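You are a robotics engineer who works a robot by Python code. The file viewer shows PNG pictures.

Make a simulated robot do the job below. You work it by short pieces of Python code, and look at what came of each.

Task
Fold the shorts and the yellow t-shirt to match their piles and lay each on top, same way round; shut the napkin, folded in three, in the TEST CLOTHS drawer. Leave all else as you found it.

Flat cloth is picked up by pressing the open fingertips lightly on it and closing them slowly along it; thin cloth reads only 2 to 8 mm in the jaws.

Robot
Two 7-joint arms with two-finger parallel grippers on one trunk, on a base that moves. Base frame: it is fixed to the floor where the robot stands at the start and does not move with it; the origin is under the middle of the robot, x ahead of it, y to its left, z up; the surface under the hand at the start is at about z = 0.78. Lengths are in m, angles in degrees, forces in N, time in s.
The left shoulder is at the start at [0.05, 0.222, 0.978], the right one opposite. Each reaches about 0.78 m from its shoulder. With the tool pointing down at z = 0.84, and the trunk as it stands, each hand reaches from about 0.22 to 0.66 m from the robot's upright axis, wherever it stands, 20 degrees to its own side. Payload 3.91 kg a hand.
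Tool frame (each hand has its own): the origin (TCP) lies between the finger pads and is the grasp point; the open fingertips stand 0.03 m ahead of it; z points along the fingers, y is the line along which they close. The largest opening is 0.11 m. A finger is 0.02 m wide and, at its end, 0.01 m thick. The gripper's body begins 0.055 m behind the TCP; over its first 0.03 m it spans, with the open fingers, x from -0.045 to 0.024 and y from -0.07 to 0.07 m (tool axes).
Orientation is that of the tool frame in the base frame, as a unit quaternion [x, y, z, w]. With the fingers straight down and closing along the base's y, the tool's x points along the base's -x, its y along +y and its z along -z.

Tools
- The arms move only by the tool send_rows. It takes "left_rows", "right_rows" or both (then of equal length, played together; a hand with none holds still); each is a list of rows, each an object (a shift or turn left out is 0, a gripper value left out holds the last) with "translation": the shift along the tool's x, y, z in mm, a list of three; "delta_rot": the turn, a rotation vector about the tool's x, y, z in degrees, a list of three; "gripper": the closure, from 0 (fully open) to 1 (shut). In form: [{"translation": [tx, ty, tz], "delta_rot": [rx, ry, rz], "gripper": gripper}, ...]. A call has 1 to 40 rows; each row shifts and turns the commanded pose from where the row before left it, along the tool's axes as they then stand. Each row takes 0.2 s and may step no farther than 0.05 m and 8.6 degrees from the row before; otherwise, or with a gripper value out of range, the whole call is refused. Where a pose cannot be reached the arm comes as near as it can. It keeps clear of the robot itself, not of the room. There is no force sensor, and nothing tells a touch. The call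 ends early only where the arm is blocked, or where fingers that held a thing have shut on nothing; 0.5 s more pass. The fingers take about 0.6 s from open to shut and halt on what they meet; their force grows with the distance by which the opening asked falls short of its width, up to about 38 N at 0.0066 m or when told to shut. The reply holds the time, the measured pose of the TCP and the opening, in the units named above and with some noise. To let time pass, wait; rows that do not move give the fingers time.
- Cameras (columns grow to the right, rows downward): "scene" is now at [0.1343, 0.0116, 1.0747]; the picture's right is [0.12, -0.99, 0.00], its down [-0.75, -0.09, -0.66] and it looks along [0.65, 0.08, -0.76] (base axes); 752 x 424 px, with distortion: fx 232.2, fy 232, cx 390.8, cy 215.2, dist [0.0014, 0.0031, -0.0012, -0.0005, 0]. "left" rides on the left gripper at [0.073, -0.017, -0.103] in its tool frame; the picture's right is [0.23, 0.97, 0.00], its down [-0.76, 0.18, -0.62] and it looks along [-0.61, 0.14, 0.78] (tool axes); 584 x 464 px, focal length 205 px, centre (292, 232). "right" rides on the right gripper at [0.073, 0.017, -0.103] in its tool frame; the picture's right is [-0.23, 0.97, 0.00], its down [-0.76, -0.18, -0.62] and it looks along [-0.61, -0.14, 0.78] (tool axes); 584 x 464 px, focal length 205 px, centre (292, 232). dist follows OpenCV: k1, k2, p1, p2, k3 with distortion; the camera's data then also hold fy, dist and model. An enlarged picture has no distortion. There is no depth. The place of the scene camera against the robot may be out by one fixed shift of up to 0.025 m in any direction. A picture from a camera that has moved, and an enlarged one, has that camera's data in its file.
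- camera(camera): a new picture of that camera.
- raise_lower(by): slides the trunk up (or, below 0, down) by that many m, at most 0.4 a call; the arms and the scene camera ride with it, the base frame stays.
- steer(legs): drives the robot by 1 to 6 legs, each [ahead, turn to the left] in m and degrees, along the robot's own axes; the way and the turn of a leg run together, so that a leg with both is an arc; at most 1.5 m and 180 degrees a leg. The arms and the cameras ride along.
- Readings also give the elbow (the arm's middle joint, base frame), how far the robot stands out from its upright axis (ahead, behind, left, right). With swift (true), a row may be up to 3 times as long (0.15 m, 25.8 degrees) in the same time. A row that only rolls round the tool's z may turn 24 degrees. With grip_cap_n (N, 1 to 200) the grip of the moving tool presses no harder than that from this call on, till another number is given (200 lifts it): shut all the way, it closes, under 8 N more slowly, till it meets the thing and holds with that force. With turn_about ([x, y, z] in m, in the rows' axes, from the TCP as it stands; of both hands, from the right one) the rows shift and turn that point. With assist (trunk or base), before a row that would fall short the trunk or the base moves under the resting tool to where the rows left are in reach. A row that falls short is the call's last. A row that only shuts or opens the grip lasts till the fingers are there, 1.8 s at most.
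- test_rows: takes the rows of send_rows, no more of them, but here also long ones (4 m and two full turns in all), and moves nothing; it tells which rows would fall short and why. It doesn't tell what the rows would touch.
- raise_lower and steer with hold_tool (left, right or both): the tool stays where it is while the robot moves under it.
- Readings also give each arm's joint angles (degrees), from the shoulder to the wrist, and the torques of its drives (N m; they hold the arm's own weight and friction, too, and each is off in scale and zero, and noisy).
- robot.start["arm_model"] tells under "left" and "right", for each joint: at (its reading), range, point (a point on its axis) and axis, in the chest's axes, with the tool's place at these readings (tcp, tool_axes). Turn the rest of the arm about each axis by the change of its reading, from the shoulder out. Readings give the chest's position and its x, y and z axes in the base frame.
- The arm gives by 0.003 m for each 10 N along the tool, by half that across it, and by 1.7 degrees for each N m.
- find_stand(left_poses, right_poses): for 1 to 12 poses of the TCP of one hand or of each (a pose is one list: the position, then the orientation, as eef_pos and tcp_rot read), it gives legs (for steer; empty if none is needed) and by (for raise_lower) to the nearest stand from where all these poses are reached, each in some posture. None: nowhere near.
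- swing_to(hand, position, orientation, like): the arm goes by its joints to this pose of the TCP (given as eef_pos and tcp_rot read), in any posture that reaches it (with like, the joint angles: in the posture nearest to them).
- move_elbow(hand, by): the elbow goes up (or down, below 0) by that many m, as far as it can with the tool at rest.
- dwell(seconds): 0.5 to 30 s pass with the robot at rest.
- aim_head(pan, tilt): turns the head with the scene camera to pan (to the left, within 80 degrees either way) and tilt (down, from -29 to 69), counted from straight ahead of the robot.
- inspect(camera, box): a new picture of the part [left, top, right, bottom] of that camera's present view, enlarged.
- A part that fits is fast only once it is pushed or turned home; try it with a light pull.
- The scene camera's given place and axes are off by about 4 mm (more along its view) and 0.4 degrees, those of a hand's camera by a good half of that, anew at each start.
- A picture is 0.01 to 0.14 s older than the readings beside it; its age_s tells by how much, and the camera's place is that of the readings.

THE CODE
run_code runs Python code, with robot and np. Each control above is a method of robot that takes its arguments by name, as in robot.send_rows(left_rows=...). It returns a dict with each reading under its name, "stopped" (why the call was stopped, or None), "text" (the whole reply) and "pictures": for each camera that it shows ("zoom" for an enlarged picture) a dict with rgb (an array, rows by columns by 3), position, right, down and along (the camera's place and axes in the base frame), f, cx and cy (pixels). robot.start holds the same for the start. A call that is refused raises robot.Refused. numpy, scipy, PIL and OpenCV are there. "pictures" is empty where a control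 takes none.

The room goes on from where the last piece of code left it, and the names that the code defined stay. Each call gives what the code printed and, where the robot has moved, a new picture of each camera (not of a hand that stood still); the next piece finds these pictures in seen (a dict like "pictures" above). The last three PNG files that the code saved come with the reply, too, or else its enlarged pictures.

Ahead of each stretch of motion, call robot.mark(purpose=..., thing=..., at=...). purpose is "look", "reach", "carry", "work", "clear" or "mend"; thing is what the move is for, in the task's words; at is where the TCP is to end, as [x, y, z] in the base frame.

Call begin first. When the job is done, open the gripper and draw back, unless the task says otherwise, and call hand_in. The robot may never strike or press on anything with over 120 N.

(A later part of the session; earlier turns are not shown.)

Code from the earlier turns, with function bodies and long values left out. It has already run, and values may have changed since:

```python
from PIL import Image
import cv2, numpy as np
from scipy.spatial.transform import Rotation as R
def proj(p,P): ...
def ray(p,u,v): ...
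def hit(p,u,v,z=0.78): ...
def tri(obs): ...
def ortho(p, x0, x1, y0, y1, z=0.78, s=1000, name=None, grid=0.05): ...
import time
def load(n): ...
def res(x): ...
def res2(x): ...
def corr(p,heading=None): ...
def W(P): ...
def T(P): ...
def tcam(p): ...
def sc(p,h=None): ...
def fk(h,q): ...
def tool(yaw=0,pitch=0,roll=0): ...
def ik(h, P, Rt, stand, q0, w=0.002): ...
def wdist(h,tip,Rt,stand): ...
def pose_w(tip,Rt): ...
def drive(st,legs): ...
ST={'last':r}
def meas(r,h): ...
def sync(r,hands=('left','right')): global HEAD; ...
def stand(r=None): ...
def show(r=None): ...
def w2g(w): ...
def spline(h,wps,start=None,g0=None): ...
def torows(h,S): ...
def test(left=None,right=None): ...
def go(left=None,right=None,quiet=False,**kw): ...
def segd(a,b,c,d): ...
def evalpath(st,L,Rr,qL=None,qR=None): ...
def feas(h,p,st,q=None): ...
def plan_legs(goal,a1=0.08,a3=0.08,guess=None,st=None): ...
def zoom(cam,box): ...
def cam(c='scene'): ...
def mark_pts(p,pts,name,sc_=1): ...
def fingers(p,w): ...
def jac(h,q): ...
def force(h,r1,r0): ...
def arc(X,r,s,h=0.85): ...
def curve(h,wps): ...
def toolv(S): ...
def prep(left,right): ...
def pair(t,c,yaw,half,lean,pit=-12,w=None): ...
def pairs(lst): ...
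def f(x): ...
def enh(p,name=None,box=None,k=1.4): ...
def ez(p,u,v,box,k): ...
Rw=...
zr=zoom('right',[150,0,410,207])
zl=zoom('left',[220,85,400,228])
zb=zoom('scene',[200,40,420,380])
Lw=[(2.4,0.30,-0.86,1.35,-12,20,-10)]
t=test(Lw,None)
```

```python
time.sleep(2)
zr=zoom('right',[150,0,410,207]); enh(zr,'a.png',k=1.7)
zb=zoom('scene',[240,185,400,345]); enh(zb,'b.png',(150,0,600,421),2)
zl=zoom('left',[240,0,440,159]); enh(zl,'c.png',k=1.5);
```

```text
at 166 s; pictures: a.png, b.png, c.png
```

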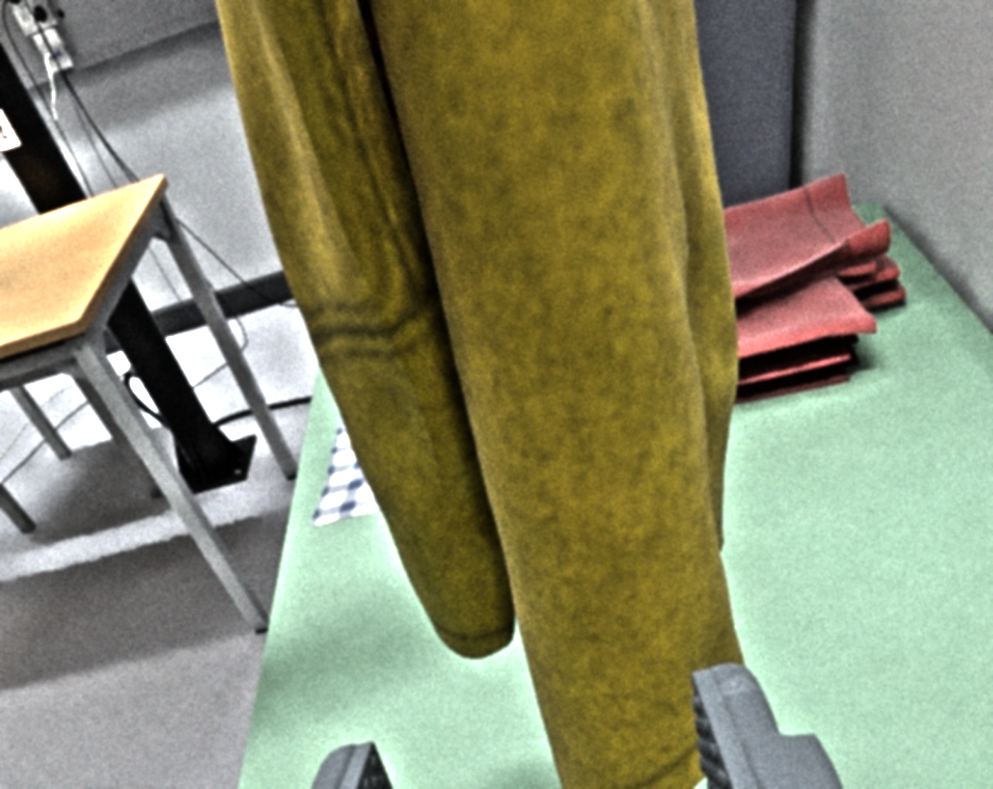

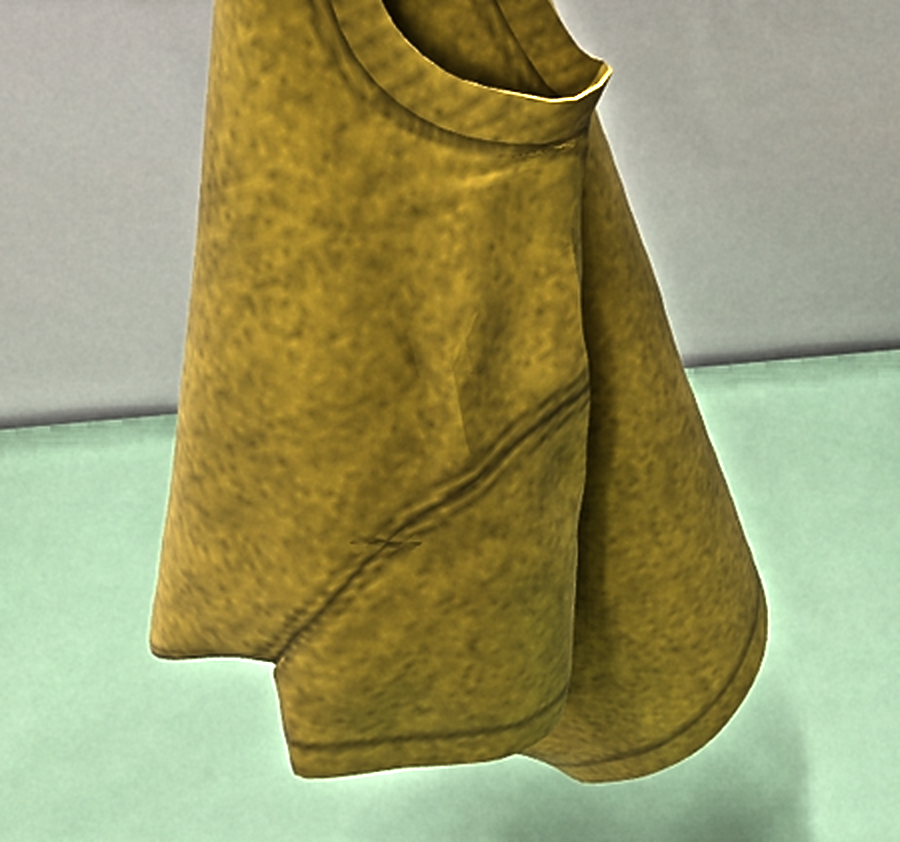

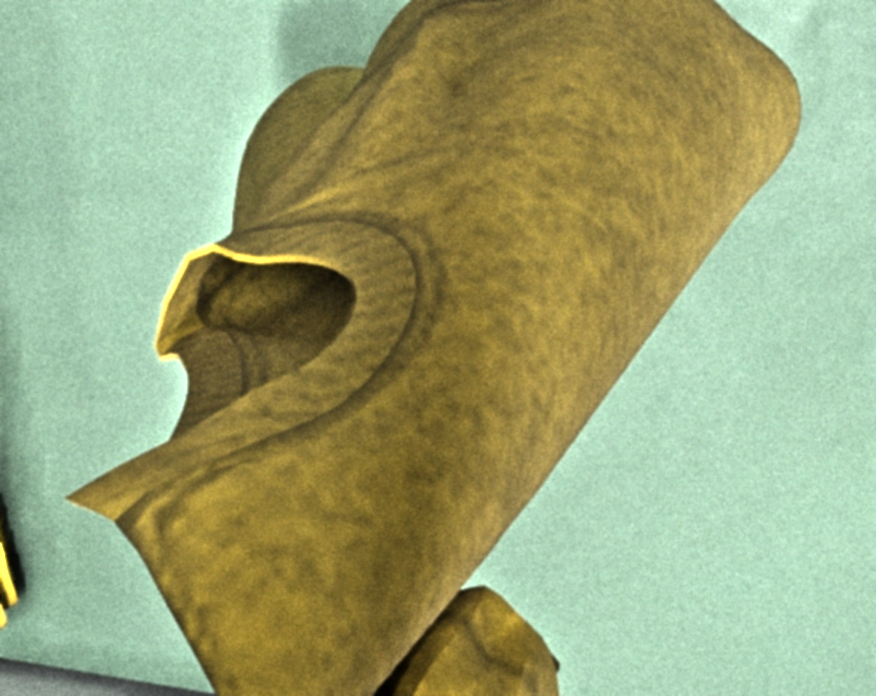

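```python
B=(150,0);O=(0,0)
print('shoulder tip',tri([ez(zr,420,305,O,1.7),ez(zb,588,385,B,2)]))
print('seam front',tri([ez(zr,312,330,O,1.7),ez(zb,440,500,B,2)]),tri([ez(zr,380,332,O,1.7),ez(zb,560,405,B,2)]))
print('cuff',tri([ez(zr,490,655,O,1.7),ez(zb,555,735,B,2)]))
for u,v in((440,300),(550,300),(690,300),(305,320)):
    p,uu,vv=ez(zr,u,v,O,1.7); d=ray(p,uu,vv); print(u,[p['position']+d*(Y-p['position'][1])/d[1] for Y in(-0.9,-0.93,-0.96)])
for u,v in((660,300),(700,400),(740,520),(588,385)):
    p,uu,vv=ez(zb,u,v,B,2); d=ray(p,uu,vv); print(u,[p['position']+d*(X-p['position'][0])/d[0] for X in(0.26,0.29,0.32)])
```

```text
shoulder tip (array([ 0.27 , -0.896,  1.108]), [array([-3.7, 15. ]), array([-3.8, -8.9])])
seam front (array([ 0.231, -0.856,  1.099]), [array([-1.3,  6. ]), array([-2.2, -4.6])]) (array([ 0.258, -0.889,  1.106]), [array([-1.1,  4.8]), array([-1.4, -3. ])])
cuff (array([ 0.251, -0.872,  0.971]), [array([-3.1,  6.6]), array([-4.6, -6.3])])
440 [array([ 0.279, -0.9  ,  1.115]), array([ 0.283, -0.93 ,  1.125]), array([ 0.286, -0.96 ,  1.135])]
550 [array([ 0.307, -0.9  ,  1.108]), array([ 0.307, -0.93 ,  1.119]), array([ 0.307, -0.96 ,  1.129])]
690 [array([ 0.344, -0.9  ,  1.099]), array([ 0.339, -0.93 ,  1.111]), array([ 0.335, -0.96 ,  1.123])]
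305 [array([ 0.243, -0.9  ,  1.119]), array([ 0.251, -0.93 ,  1.128]), array([ 0.259, -0.96 ,  1.138])]
660 [array([ 0.26 , -0.922,  1.137]), array([ 0.29 , -0.922,  1.117]), array([ 0.32 , -0.922,  1.096])]
700 [array([ 0.26 , -0.932,  1.099]), array([ 0.29 , -0.933,  1.074]), array([ 0.32 , -0.934,  1.05 ])]
740 [array([ 0.26 , -0.943,  1.047]), array([ 0.29 , -0.945,  1.017]), array([ 0.32 , -0.947,  0.988])]
588 [array([ 0.26 , -0.899,  1.108]), array([ 0.29 , -0.896,  1.085]), array([ 0.32 , -0.893,  1.062])]
at 166 s; pictures: none, as the robot has not moved
```

```python
Rw=[(1.4,0.251,-0.925,1.105,-90,-76,0,0.042)]
t=test(None,Rw)
if 'every row' in t['text']:
    r=go(None,Rw)
    zr=zoom('right',[190,50,400,217]); zb=zoom('scene',[300,220,425,310])
```

```text
right 7 max step mm 22.6 deg 0.7
every row is in reach
t 167.5 stopped None stand [-0.204 -0.922 -0.65   1.224]
  left [0.3005, -0.8594, 1.3499, -11.9224, 19.9811, -10.1784] w 0.0026 elbow [ 0.082 -0.621  1.395] q [126.0, 19.9, -81.5, 64.4, -71.5, 100.3, -137.4] tau [12.69, 0.28, 4.74, -1.77, -0.02, -0.39, 0.0]
  right [0.2515, -0.9239, 1.1044, -89.9801, -75.8077, -0.1896] w 0.0432 elbow [ 0.05  -1.341  1.13 ] q [63.6, 43.9, -66.6, 98.6, -45.3, 46.0, -65.2] tau [12.78, 1.83, 6.1, 2.03, 0.63, -0.4, -0.08]
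at 167 s; pictures: scene, right, 191_zoom.png, 192_zoom.png
```

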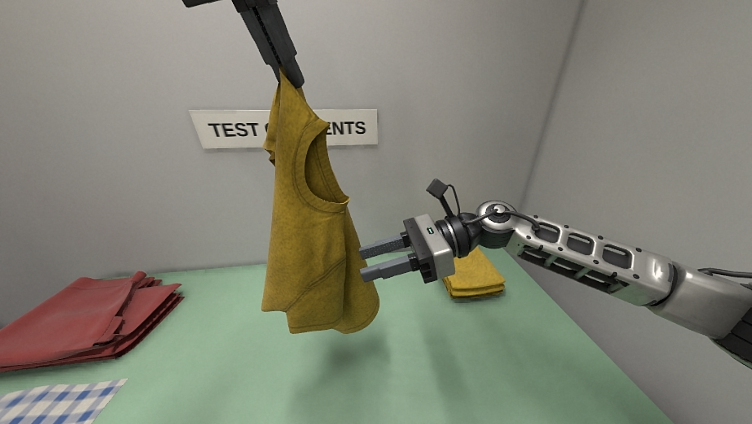

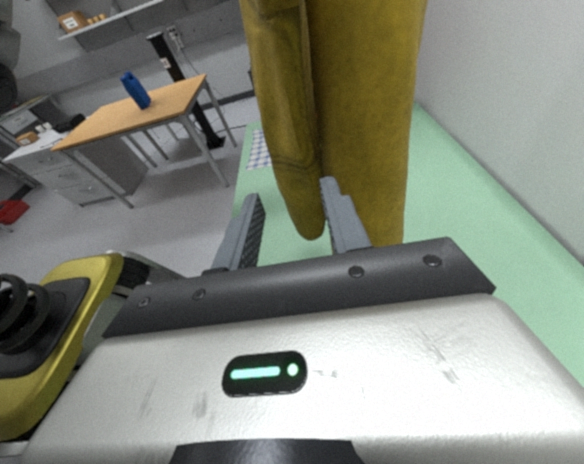

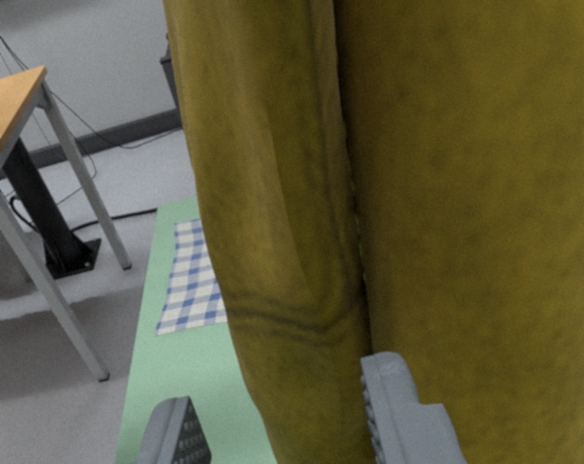

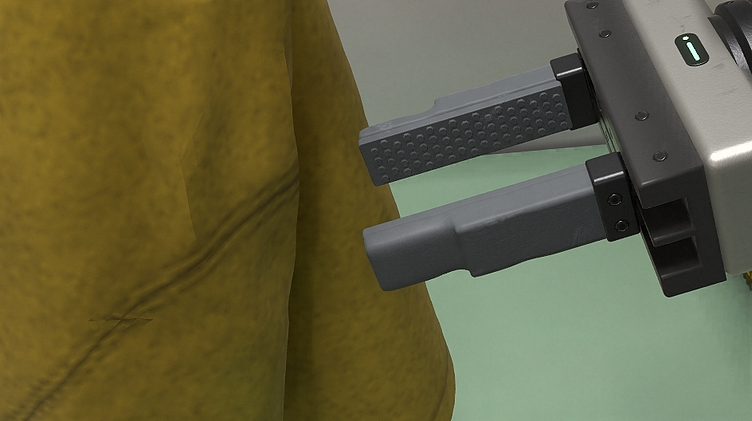

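```python
for u,v in((358,280),(366,290)):
    d=ray(zr,u,v); print([zr['position']+d*(Y-zr['position'][1])/d[1] for Y in(-0.89,-0.9)])
print(tri([(zr,357,285),(zb,297,175)]))
Rw=[(0.6,0.256,-0.908,1.101,-90,-76,0,0.05),(1.6,0.255,-0.873,1.094,-86,-76,0,0.05)]
r=go(None,Rw)
zr=zoom('right',[190,50,400,217]); zb=zoom('scene',[280,220,405,310])
```

```text
[array([ 0.277, -0.89 ,  1.117]), array([ 0.277, -0.9  ,  1.123])]
[array([ 0.279, -0.89 ,  1.113]), array([ 0.278, -0.9  ,  1.12 ])]
(array([ 0.273, -0.894,  1.11 ]), [array([-10.5,  28.7]), array([-11.5, -19.9])])
t 169.5 stopped None stand [-0.204 -0.922 -0.65   1.224]
  left [0.3004, -0.8594, 1.35, -11.9017, 19.9722, -10.0664] w 0.0026 elbow [ 0.082 -0.621  1.395] q [126.1, 19.8, -81.5, 64.2, -71.5, 100.3, -137.5] tau [12.48, -0.14, 5.15, -1.83, 0.01, -0.43, -0.01]
  right [0.2553, -0.8725, 1.094, -86.0046, -75.8566, -0.2768] w 0.0512 elbow [ 0.08  -1.301  1.124] q [65.7, 34.3, -70.0, 91.8, -45.8, 46.2, -66.8] tau [13.95, 0.44, 6.56, 2.27, 0.56, -0.41, 0.0]
at 170 s; pictures: scene, right, 195_zoom.png, 196_zoom.png
```

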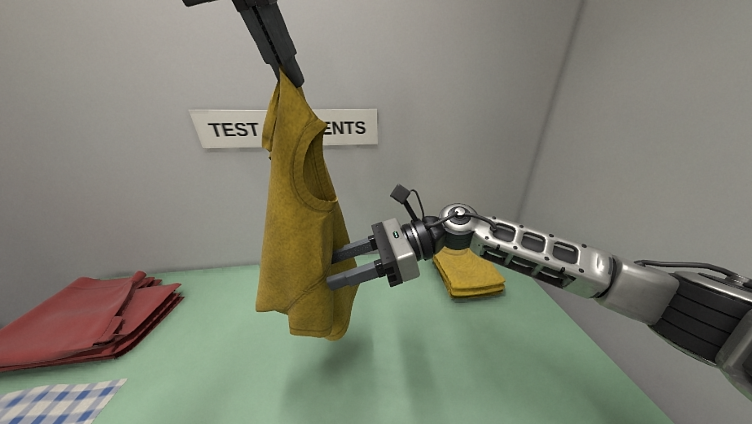

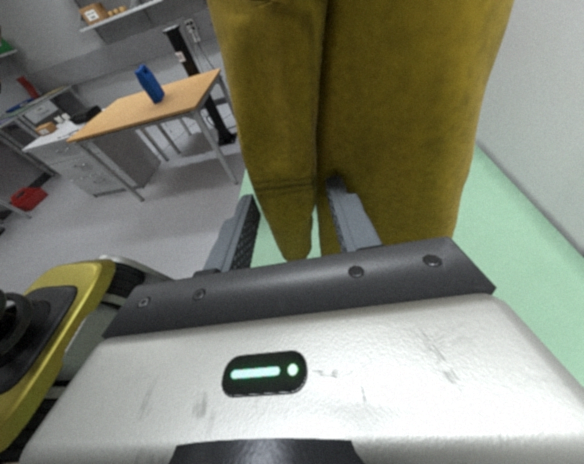

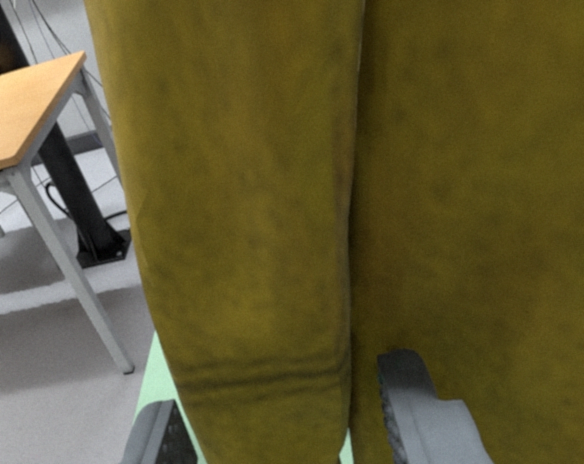

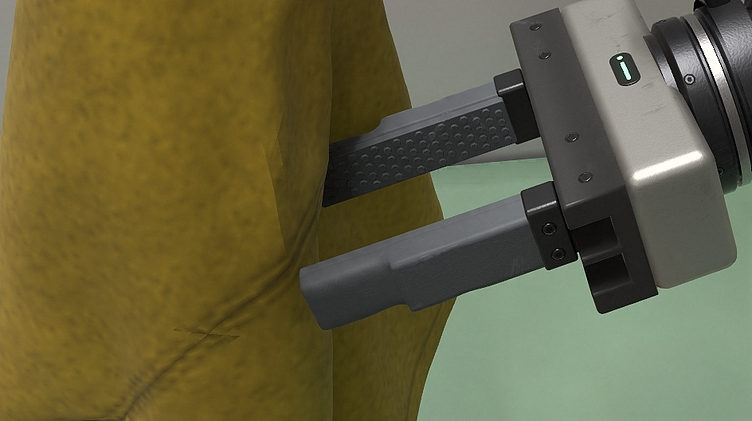

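```python
Rw=[(1.2,0.246,-0.868,1.094,-78,-76,0,0.034)]
r=go(None,Rw); time.sleep(1.5)
zr=zoom('right',[190,50,400,217]); zb=zoom('scene',[280,220,405,310])
```

```text
t 172.6 stopped None stand [-0.204 -0.922 -0.65   1.224]
  left [0.3005, -0.8592, 1.3499, -11.9224, 19.9811, -10.1784] w 0.0026 elbow [ 0.082 -0.621  1.395] q [126.1, 19.8, -81.5, 64.2, -71.5, 100.3, -137.5] tau [12.92, -0.12, 5.1, -1.63, 0.02, -0.48, 0.03]
  right [0.2467, -0.8665, 1.0933, -78.019, -75.9095, -0.1562] w 0.0343 elbow [ 0.09  -1.281  1.122] q [66.1, 30.1, -68.8, 85.3, -43.2, 56.0, -71.9] tau [14.67, 0.04, 6.2, 2.62, 0.68, -0.28, 0.0]
at 174 s; pictures: scene, right, 199_zoom.png, 200_zoom.png
```

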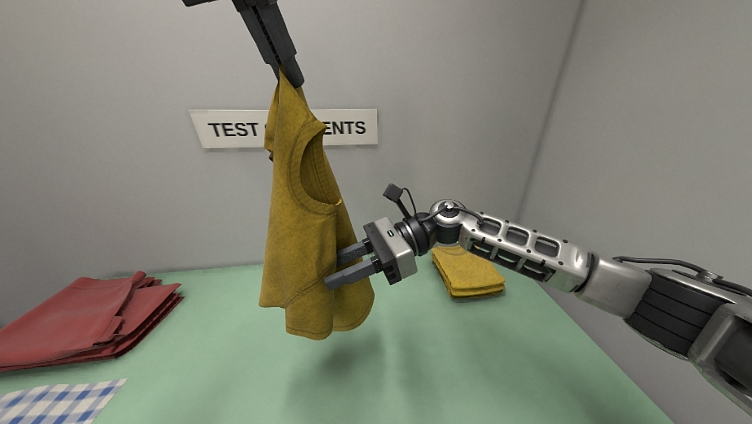

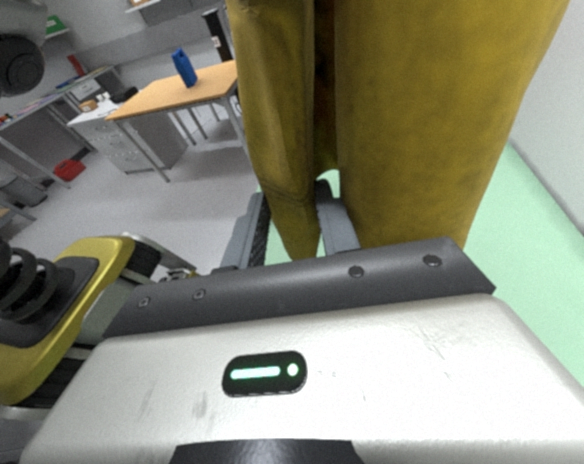

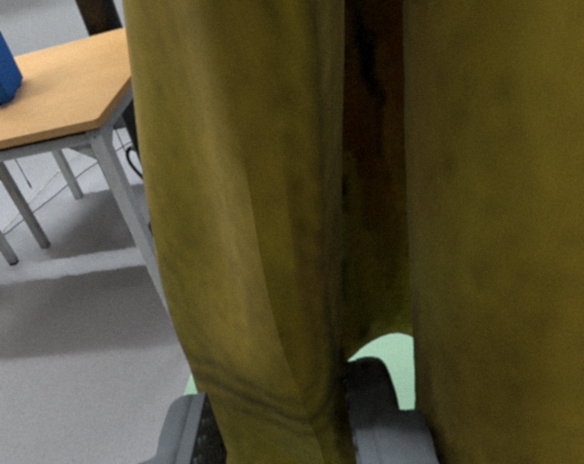

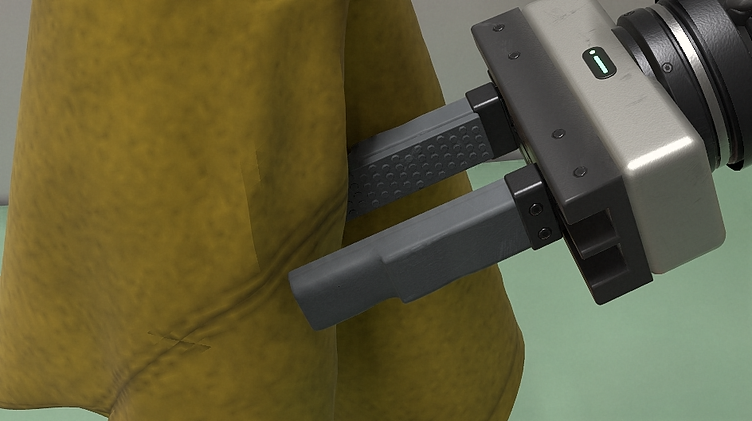

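```python
r=go(None,[(0.9,0.2465,-0.865,1.094,-70,-76,0,0.0),(1.2,0.247,-0.866,1.095,-70,-76,0,0.0)])
if r['right_gripper_width']>0.0008:
    robot.mark(purpose='work',thing='yellow t-shirt',at=W([0.32,-1.0,1.3]).tolist())
    Lw=[(1.4,0.31,-0.79,1.32,35,5,-14),(3.0,0.33,-0.735,1.27,90,-15,-20)]
    Rw=[(1.4,0.28,-0.955,1.155,-80,-50,8),(3.0,0.33,-0.997,1.27,-90,-15,20)]
    t=test(Lw,Rw)
    S,n=prep(Lw,Rw); print(np.linalg.norm(S['left'][:,:3]-S['right'][:,:3],axis=1))
    if 'every row' in t['text']: r=go(Lw,Rw)
```

```text
t 178.4 stopped None stand [-0.204 -0.922 -0.65   1.224]
  left [0.3005, -0.8593, 1.35, -11.9224, 19.9811, -10.1784] w 0.0026 elbow [ 0.082 -0.621  1.395] q [126.1, 19.8, -81.5, 64.2, -71.5, 100.3, -137.5] tau [12.69, -0.22, 4.86, -1.72, -0.02, -0.4, 0.04]
  right [0.2477, -0.8657, 1.0943, -70.1617, -75.8733, -0.1986] w 0.0023 elbow [ 0.104 -1.256  1.125] q [67.7, 24.7, -68.1, 75.5, -40.6, 67.5, -77.0] tau [15.03, -0.72, 6.03, 2.57, 0.85, -0.15, -0.07]
left 16 max step mm 11.8 deg 7.5
right 16 max step mm 19.0 deg 5.7
every row is in reach
[0.254 0.247 0.24  0.236 0.234 0.235 0.235 0.235 0.234 0.233 0.235 0.239
 0.244 0.251 0.257 0.262]
t 182.1 stopped None stand [-0.204 -0.922 -0.65   1.224]
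  left [0.3304, -0.7343, 1.2694, 90.1695, -14.9921, -20.1561] w 0.0026 elbow [ 0.048 -0.517  1.35 ] q [123.2, 42.5, -93.2, 79.8, -70.2, 88.0, -51.0] tau [12.96, -2.77, 5.74, -1.84, 0.1, -0.39, 0.07]
  right [0.3308, -0.9956, 1.2695, -90.1375, -15.1281, 20.094] w 0.0023 elbow [ 0.09  -1.257  1.353] q [117.2, 25.2, -84.2, 75.2, -76.2, 88.3, -39.1] tau [14.12, 0.21, 5.38, -1.4, -0.13, -0.56, 0.01]
at 182 s; pictures: scene, right, left
```

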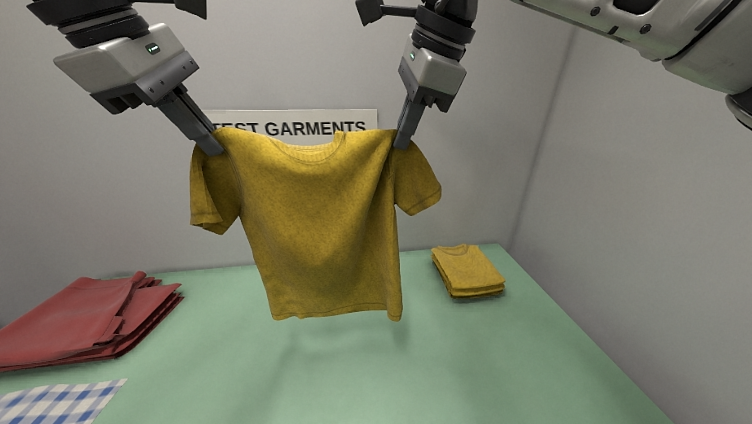

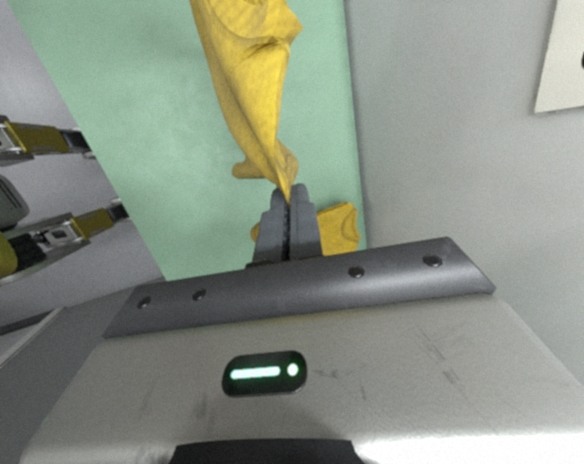

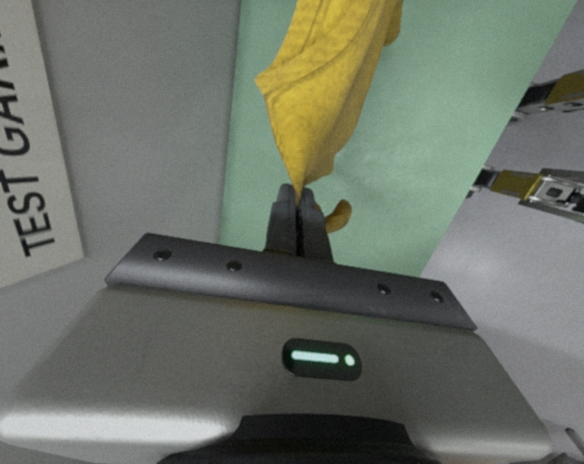

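```python
time.sleep(1)
zb=zoom('scene',[170,110,460,335]); enh(zb,'a.png',(100,0,660,421),2)
cs=cam()
def hx(p,u,v,X):
    d=ray(p,u,v); return p['position']+d*(X-p['position'][0])/d[0]
for n,u,v in(('hemL',273,319),('hemR',402,320),('hemM',338,314),('pitL',240,216),('pitR',395,204),('cuffL',191,224),('cuffR',441,187),('cuffR2',411,215)): print(n,hx(cs,u,v,0.33),hx(cs,u,v,0.31))
```

```text
hemL [ 0.33  -0.724  0.909] [ 0.31  -0.735  0.932]
hemR [ 0.33  -1.009  0.85 ] [ 0.31  -1.004  0.877]
hemM [ 0.33  -0.861  0.899] [ 0.31  -0.864  0.923]
pitL [ 0.33  -0.73   1.161] [ 0.31  -0.74   1.171]
pitR [ 0.33  -0.989  1.165] [ 0.31  -0.985  1.174]
cuffL [ 0.33  -0.654  1.152] [ 0.31  -0.668  1.162]
cuffR [ 0.33  -1.072  1.192] [ 0.31  -1.064  1.2  ]
cuffR2 [ 0.33  -1.019  1.14 ] [ 0.31  -1.014  1.151]
at 184 s; pictures: a.png
```

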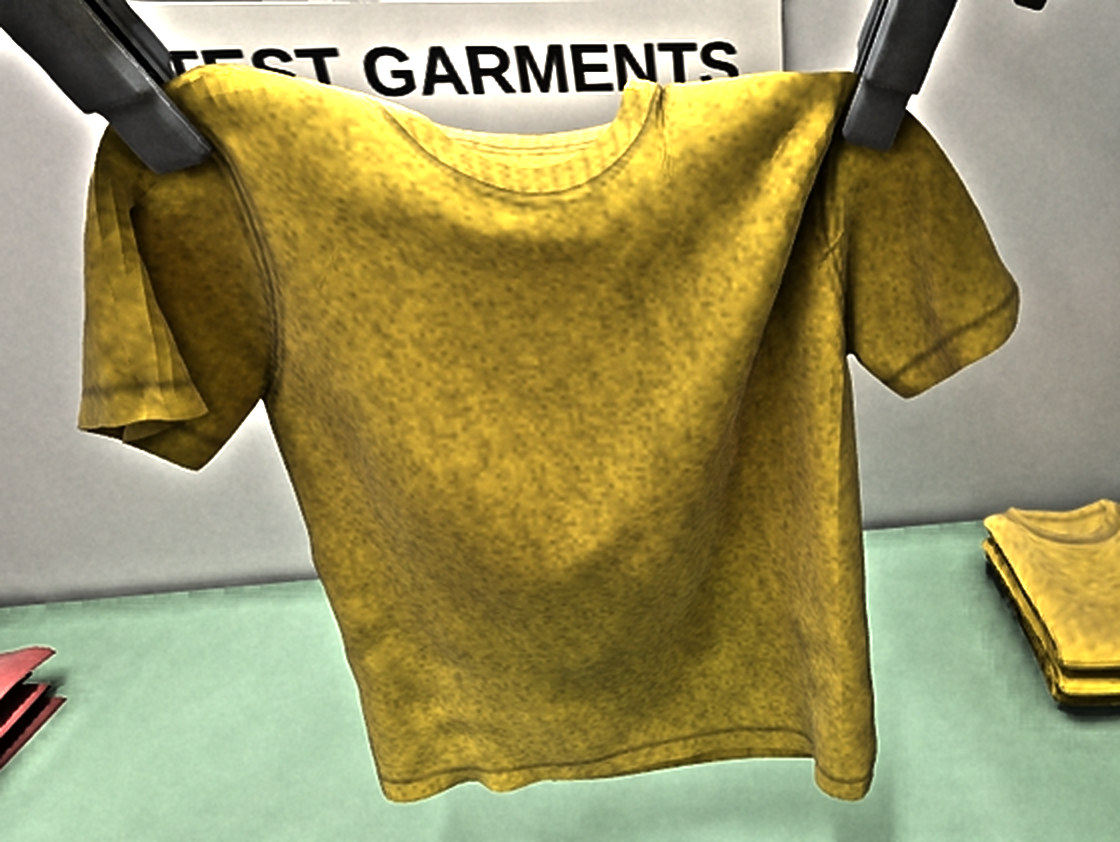

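```python
Yc=-0.915
Lw=[(1.8,0.475,Yc+0.137,1.20,62,-22,-40)]
Rw=[(1.8,0.475,Yc-0.137,1.20,-80,-22,40)]
t=test(Lw,Rw)
if 'every row' in t['text']:
    r=go(Lw,Rw); time.sleep(1.5)
    zb=zoom('scene',[240,120,500,300]); enh(zb,'a.png',(100,0,660,421),2)
```

```text
left 9 max step mm 24.0 deg 5.4
right 9 max step mm 24.5 deg 3.6
every row is in reach
t 186.2 stopped None stand [-0.204 -0.922 -0.65   1.224]
  left [0.4759, -0.7781, 1.1996, 62.6207, -22.3578, -40.0977] w 0.0026 elbow [ 0.124 -0.595  1.278] q [100.5, 25.4, -80.8, 38.8, -62.9, 73.7, -111.5] tau [17.32, -0.06, 4.46, 0.23, 0.45, -0.62, 0.08]
  right [0.476, -1.0514, 1.1996, -80.029, -21.6288, 39.9023] w 0.0023 elbow [ 0.111 -1.271  1.272] q [99.5, 28.1, -79.5, 57.5, -81.2, 63.6, -79.4] tau [17.33, -0.61, 5.57, 0.11, 0.13, -0.69, -0.06]
at 188 s; pictures: scene, right, left, a.png
```

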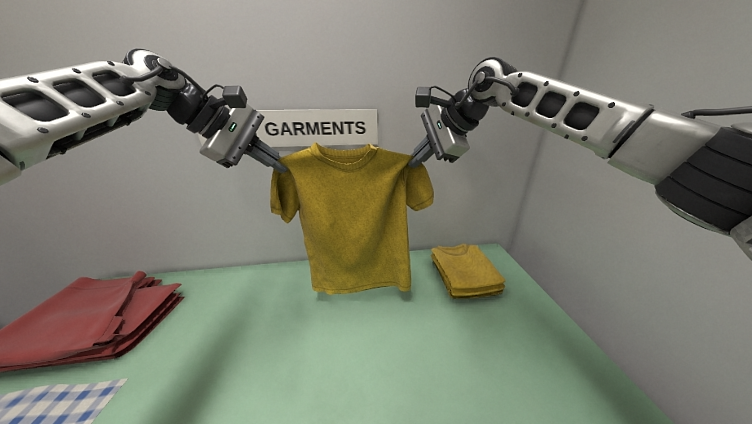

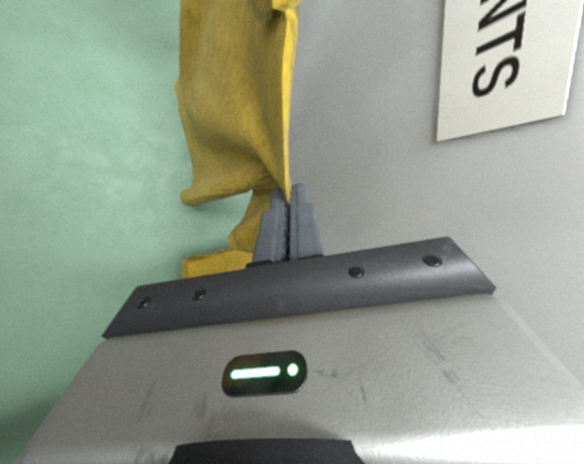

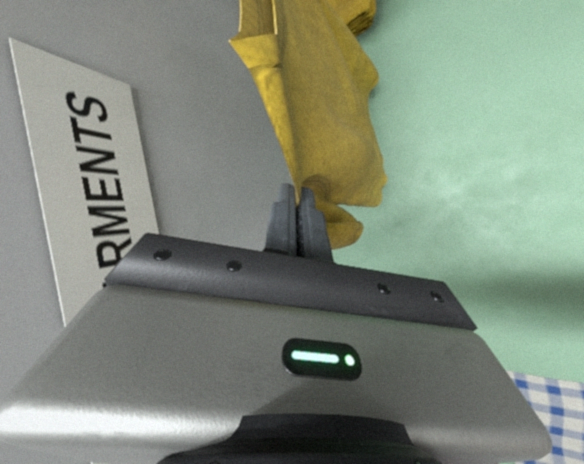

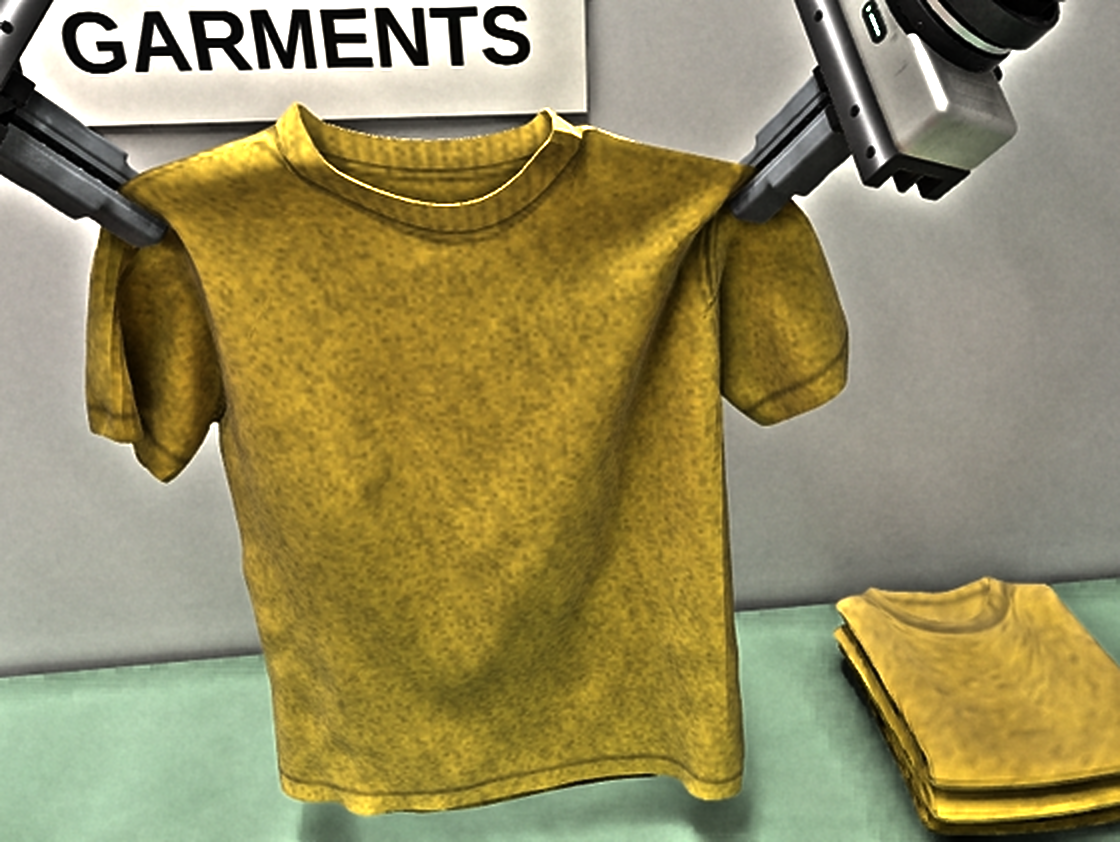

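```python
def two(t,X,Z,half,yawl,yawr,pit,lean,w=None,dy=0):
    return (t,X,Yc+dy+half,Z,yawl,pit,-lean,w),(t,X,Yc+dy-half,Z,yawr,pit,lean,w)
def twos(l):
    a=[two(*x) for x in l]; return [x[0] for x in a],[x[1] for x in a]
Lw,Rw=twos([(0.5,0.455,1.15,0.137,68,-80,-22,28),(1.5,0.32,1.03,0.137,75,-80,-22,5),(2.4,0.18,0.90,0.137,80,-82,-22,5),(3.1,0.10,0.825,0.137,86,-88,-24,22),(3.6,0.07,0.80,0.137,90,-90,-25,35)])
t=test(Lw,Rw)
if 'every row' in t['text']:
    r=go(Lw,Rw)
    r=robot.aim_head(pan=0,tilt=55); sync(r,())
```

```text
left 18 max step mm 45.1 deg 6.6
right 18 max step mm 45.0 deg 6.6
every row is in reach
t 195.2 stopped None stand [-0.204 -0.922 -0.65   1.223]
  left [0.0707, -0.7771, 0.8002, 89.8676, -24.9328, -35.1241] w 0.0026 elbow [-0.262 -0.506  1.028] q [-35.2, 41.9, -20.4, 130.7, -163.2, 38.7, -56.8] tau [0.37, 2.49, 1.82, 5.64, 0.06, -0.62, 0.14]
  right [0.0704, -1.0524, 0.7999, -89.865, -24.7863, 34.8523] w 0.0023 elbow [-0.274 -1.314  1.008] q [-32.8, 36.3, -22.1, 130.3, -163.2, 43.1, -61.6] tau [0.0, 2.71, 1.19, 6.73, -0.03, -0.66, 0.0]
at 196 s; pictures: scene, right, left
```

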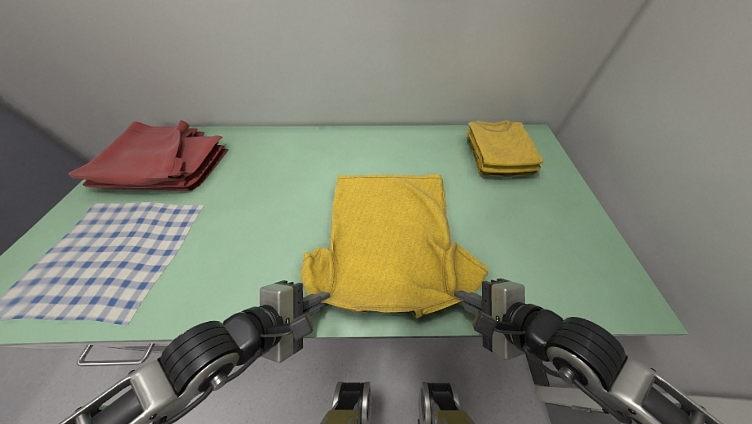

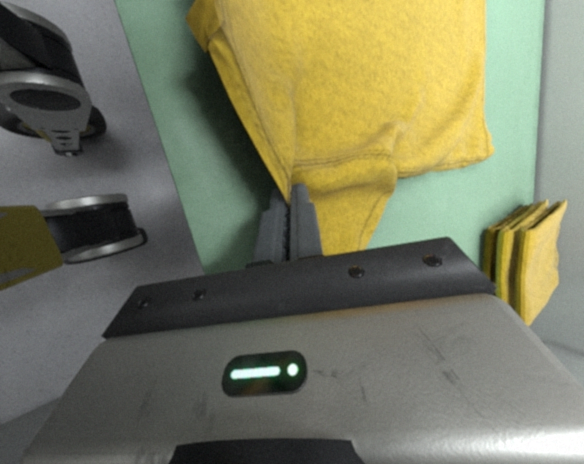

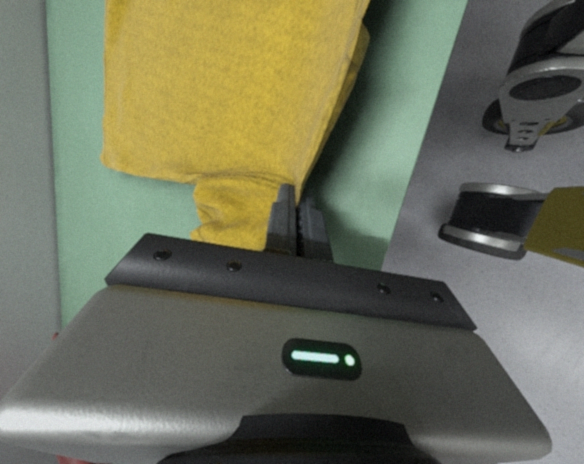

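```python
zb=zoom('scene',[270,165,520,325]); enh(zb,'a.png',(30,0,720,421),1.8)
zl=zoom('left',[170,0,430,260]); Image.fromarray(zl['rgb']).save('b.png')
zr=zoom('right',[150,0,430,260]); Image.fromarray(zr['rgb']).save('c.png')
```

```text
at 196 s; pictures: a.png, b.png, c.png
```

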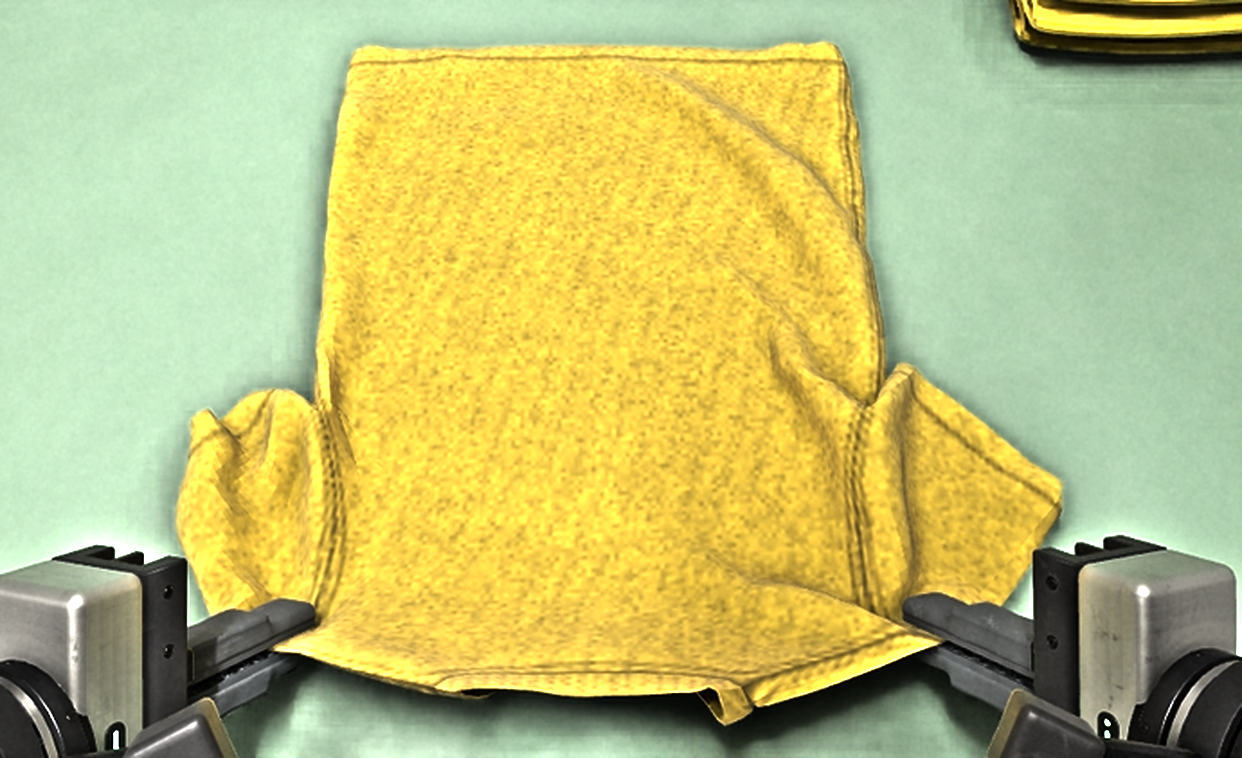

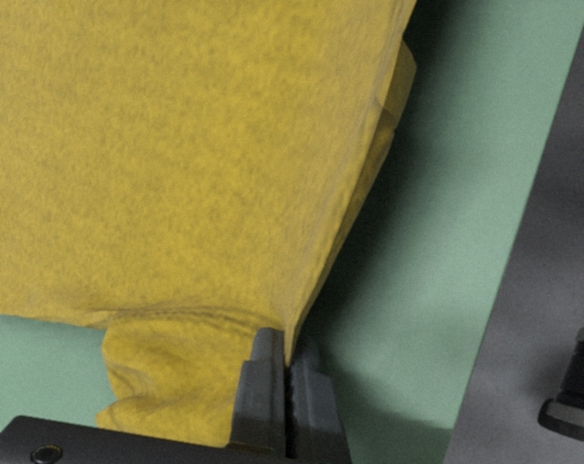

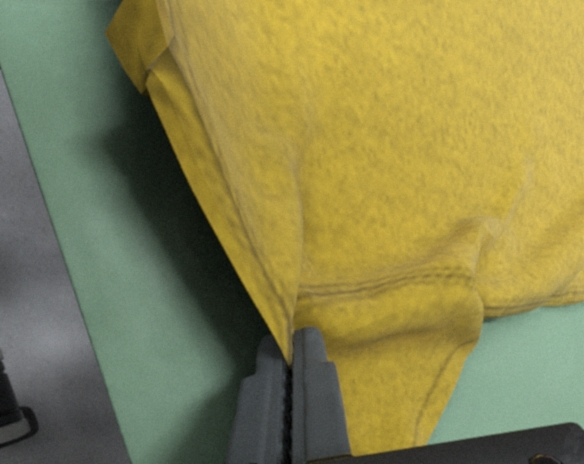

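```python
robot.mark(purpose='clear',thing='yellow t-shirt',at=W([0.2,-0.65,1.0]).tolist())
Lw,Rw=twos([(0.5,0.066,0.806,0.139,90,-90,-25,35,0.026),(1.3,0.03,0.825,0.175,90,-90,-25,33,0.034),(2.0,0.05,0.88,0.24,70,-70,-15,15,0.036),(3.4,0.2,0.99,0.29,20,-20,0,0,0.04)])
t=test(Lw,Rw)
if 'every row' in t['text']:
    r=go(Lw,Rw)
    zb=zoom('scene',[260,160,520,335]); ortho(zb,0.0,0.5,-1.2,-0.63,z=0.783,s=1800,name='o1.png')
```

```text
left 18 max step mm 30.4 deg 7.9
right 18 max step mm 30.4 deg 7.9
every row is in reach
t 200.6 stopped None stand [-0.204 -0.922 -0.65   1.224]
  left [0.2012, -0.6244, 0.9899, 20.0716, -0.0246, -0.1119] w 0.0395 elbow [-0.005 -0.463  1.331] q [-47.2, 124.2, 32.7, 112.5, -75.0, 64.1, -117.7] tau [9.84, 3.92, 5.44, -1.19, 0.02, -0.16, 0.09]
  right [0.2005, -1.2047, 0.9901, -19.811, 0.1587, -0.3259] w 0.0395 elbow [-0.008 -1.388  1.133] q [54.5, 56.8, -48.3, 112.1, -103.9, 106.8, -114.7] tau [9.97, 3.63, 5.56, 2.03, -0.07, -0.1, -0.01]
at 201 s; pictures: scene, right, left, o1.png
```

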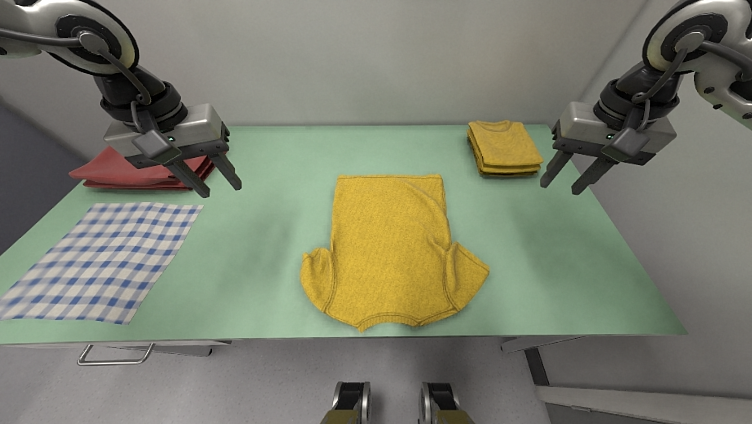

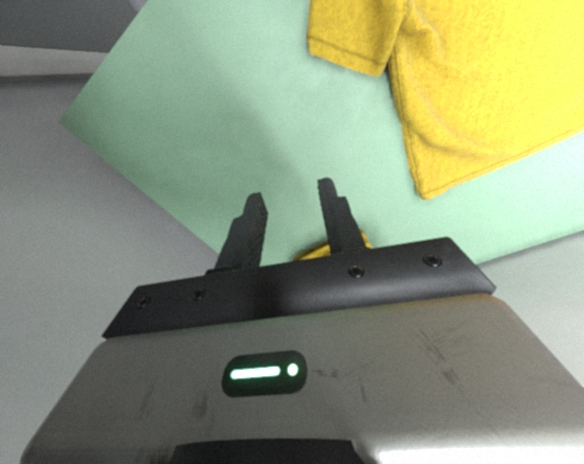

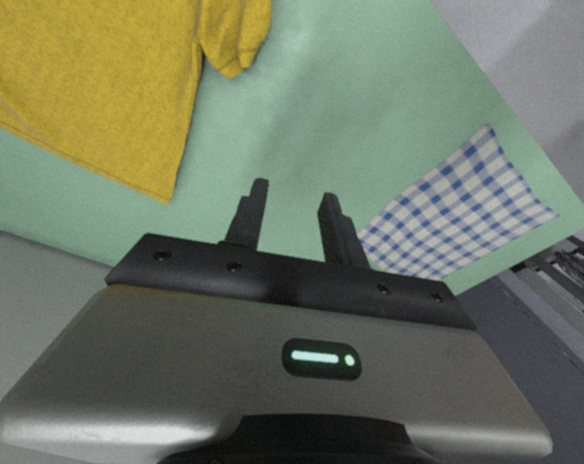

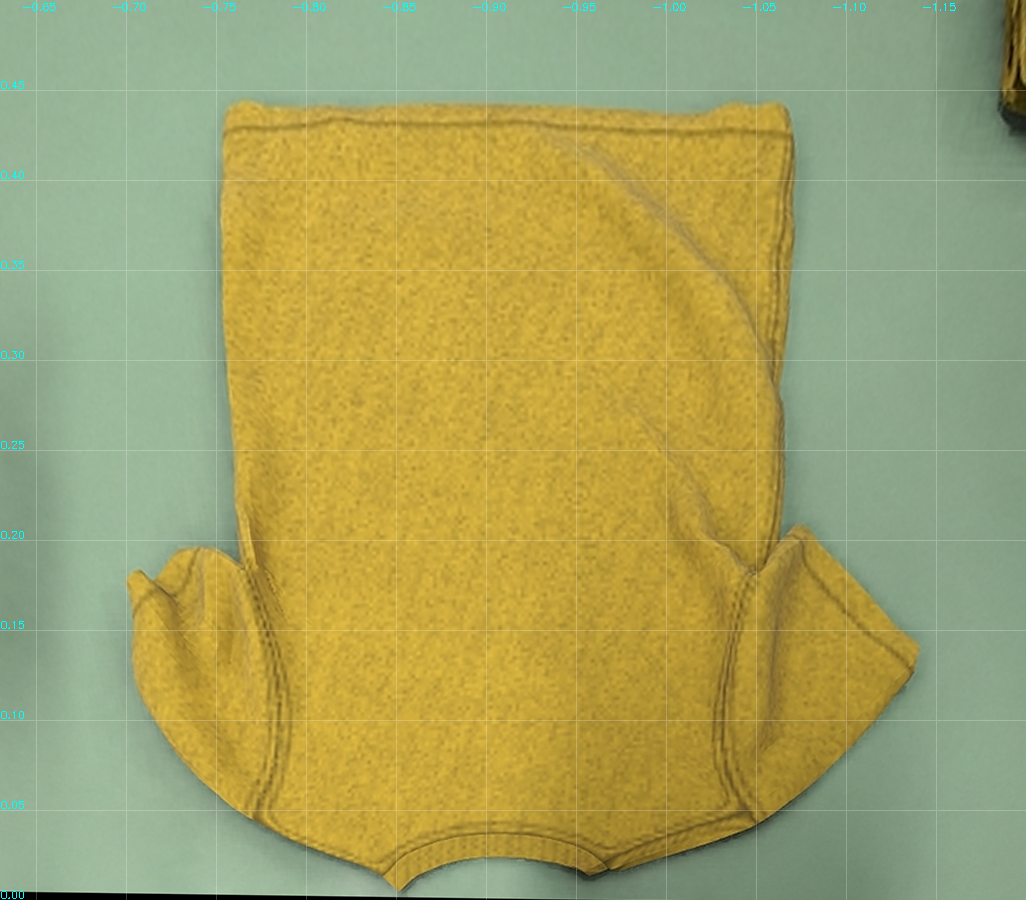

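```python
st=stand()
qn=np.array([80,40,-95,80,-100,65,-130.])
for h,p in(('left',(0.425,-0.763,0.785,0,28,0)),('left',(0.425,-0.865,0.795,0,38,15)),('right',(0.128,-0.718,0.785,25,22,0)),('right',(0.128,-0.91,0.795,-10,5,30)),
           ('right',(0.425,-1.06,0.785,0,28,0)),('right',(0.425,-0.957,0.795,0,38,-15)),('left',(0.125,-1.118,0.785,-30,22,0)),('left',(0.125,-0.885,0.795,10,5,-30))):
    print(h,p,feas(h,p,st,qn))
Rt=tool(0,28,0); q,e,pts=ik('left',np.array([0.425,-0.763,0.85])-0.03*Rt.apply([0,0,1]),Rt,st,qn); print(q,e,pts[3])
t=test([(2,0.425,-0.763,0.83,0,28,0),(3,0.425,-0.763,0.785,0,28,0),(4,0.425,-0.865,0.795,0,38,15)],None)
t=test(None,[(2.5,0.128,-0.718,0.83,25,22,0),(3.2,0.128,-0.718,0.785,25,22,0)])
```

```text
left (0.425, -0.763, 0.785, 0, 28, 0) 0.536 e0.0 j2  20
left (0.425, -0.865, 0.795, 0, 38, 15) 0.553 e0.0 j2   0
right (0.128, -0.718, 0.785, 25, 22, 0) 0.503 e0.0 j2 -19
right (0.128, -0.91, 0.795, -10, 5, 30) 0.367 e0.0 j2  32
right (0.425, -1.06, 0.785, 0, 28, 0) 0.544 e0.0 j2  15
right (0.425, -0.957, 0.795, 0, 38, -15) 0.567 e0.0 j2  -7
left (0.125, -1.118, 0.785, -30, 22, 0) 0.488 e0.0 j2 -16
left (0.125, -0.885, 0.795, 10, 5, -30) 0.347 e0.0 j2  43
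[  74.718   26.19   -99.961   67.198 -121.431   51.271 -123.379] 0.0005468937359798889 [ 0.115 -0.59   1.147]
left 20 max step mm 39.9 deg 5.1
left hand would fall short: row 5, 6, 7, 8, 9, 10, 11, 12, 13, 14, 16, 17, 18, 19, 20 (row 5: joint 1, 2 at its end (1 is at the shoulder); short by 0.015 m and 2.0 degrees; another posture of the arm reaches the last pose; with assist the robot looks for a place from which the rows are in reach)
right 17 max step mm 45.7 deg 4.5
every row is in reach
at 201 s; pictures: scene
```

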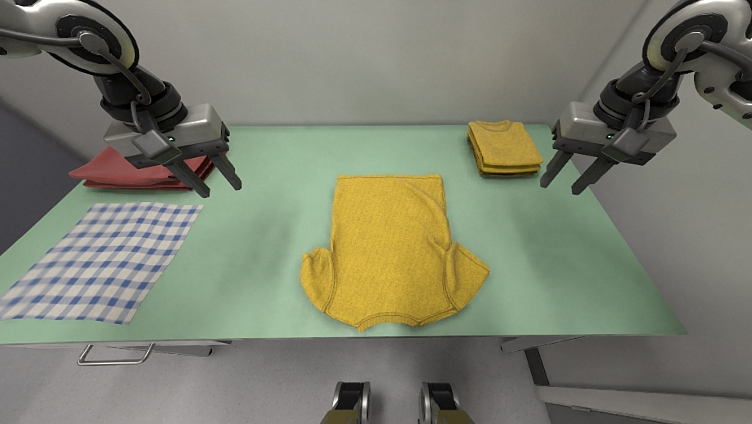

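```python
def swing_check(h,p,qlike):
    st=stand(); Rt=tool(*p[3:6]); q1,e,_=ik(h,np.array(p[:3])-0.03*Rt.apply([0,0,1]),Rt,st,qlike); q0=np.array(ST['last'][h+'_joint angles'])
    Rs=R.from_euler('z',st[2],degrees=True)
    for s in np.linspace(0,1,7):
        a,b,pts=fk(h,q0+s*(q1-q0)); print(np.round(Rs.apply(a+0.03*b[:,2])+[st[0],st[1],st[3]],2),'elbow',np.round(Rs.apply(pts[3])+[st[0],st[1],st[3]],2))
    return q1
p=(0.41,-0.755,0.90,0,28,0)
q1=swing_check('left',p,qn); print(q1)
```

```text
[ 0.2  -0.62  0.99] elbow [-0.01 -0.46  1.33]
[ 0.2  -0.5   0.99] elbow [-0.09 -0.42  1.3 ]
[ 0.19 -0.45  0.94] elbow [-0.13 -0.4   1.24]
[ 0.21 -0.48  0.87] elbow [-0.11 -0.41  1.16]
[ 0.27 -0.58  0.83] elbow [-0.05 -0.44  1.11]
[ 0.34 -0.68  0.84] elbow [ 0.04 -0.5   1.11]
[ 0.41 -0.75  0.9 ] elbow [ 0.11 -0.56  1.17]
[  79.463   32.275  -98.338   78.352 -120.633   57.599 -121.627]
at 201 s; pictures: none, as the robot has not moved
```

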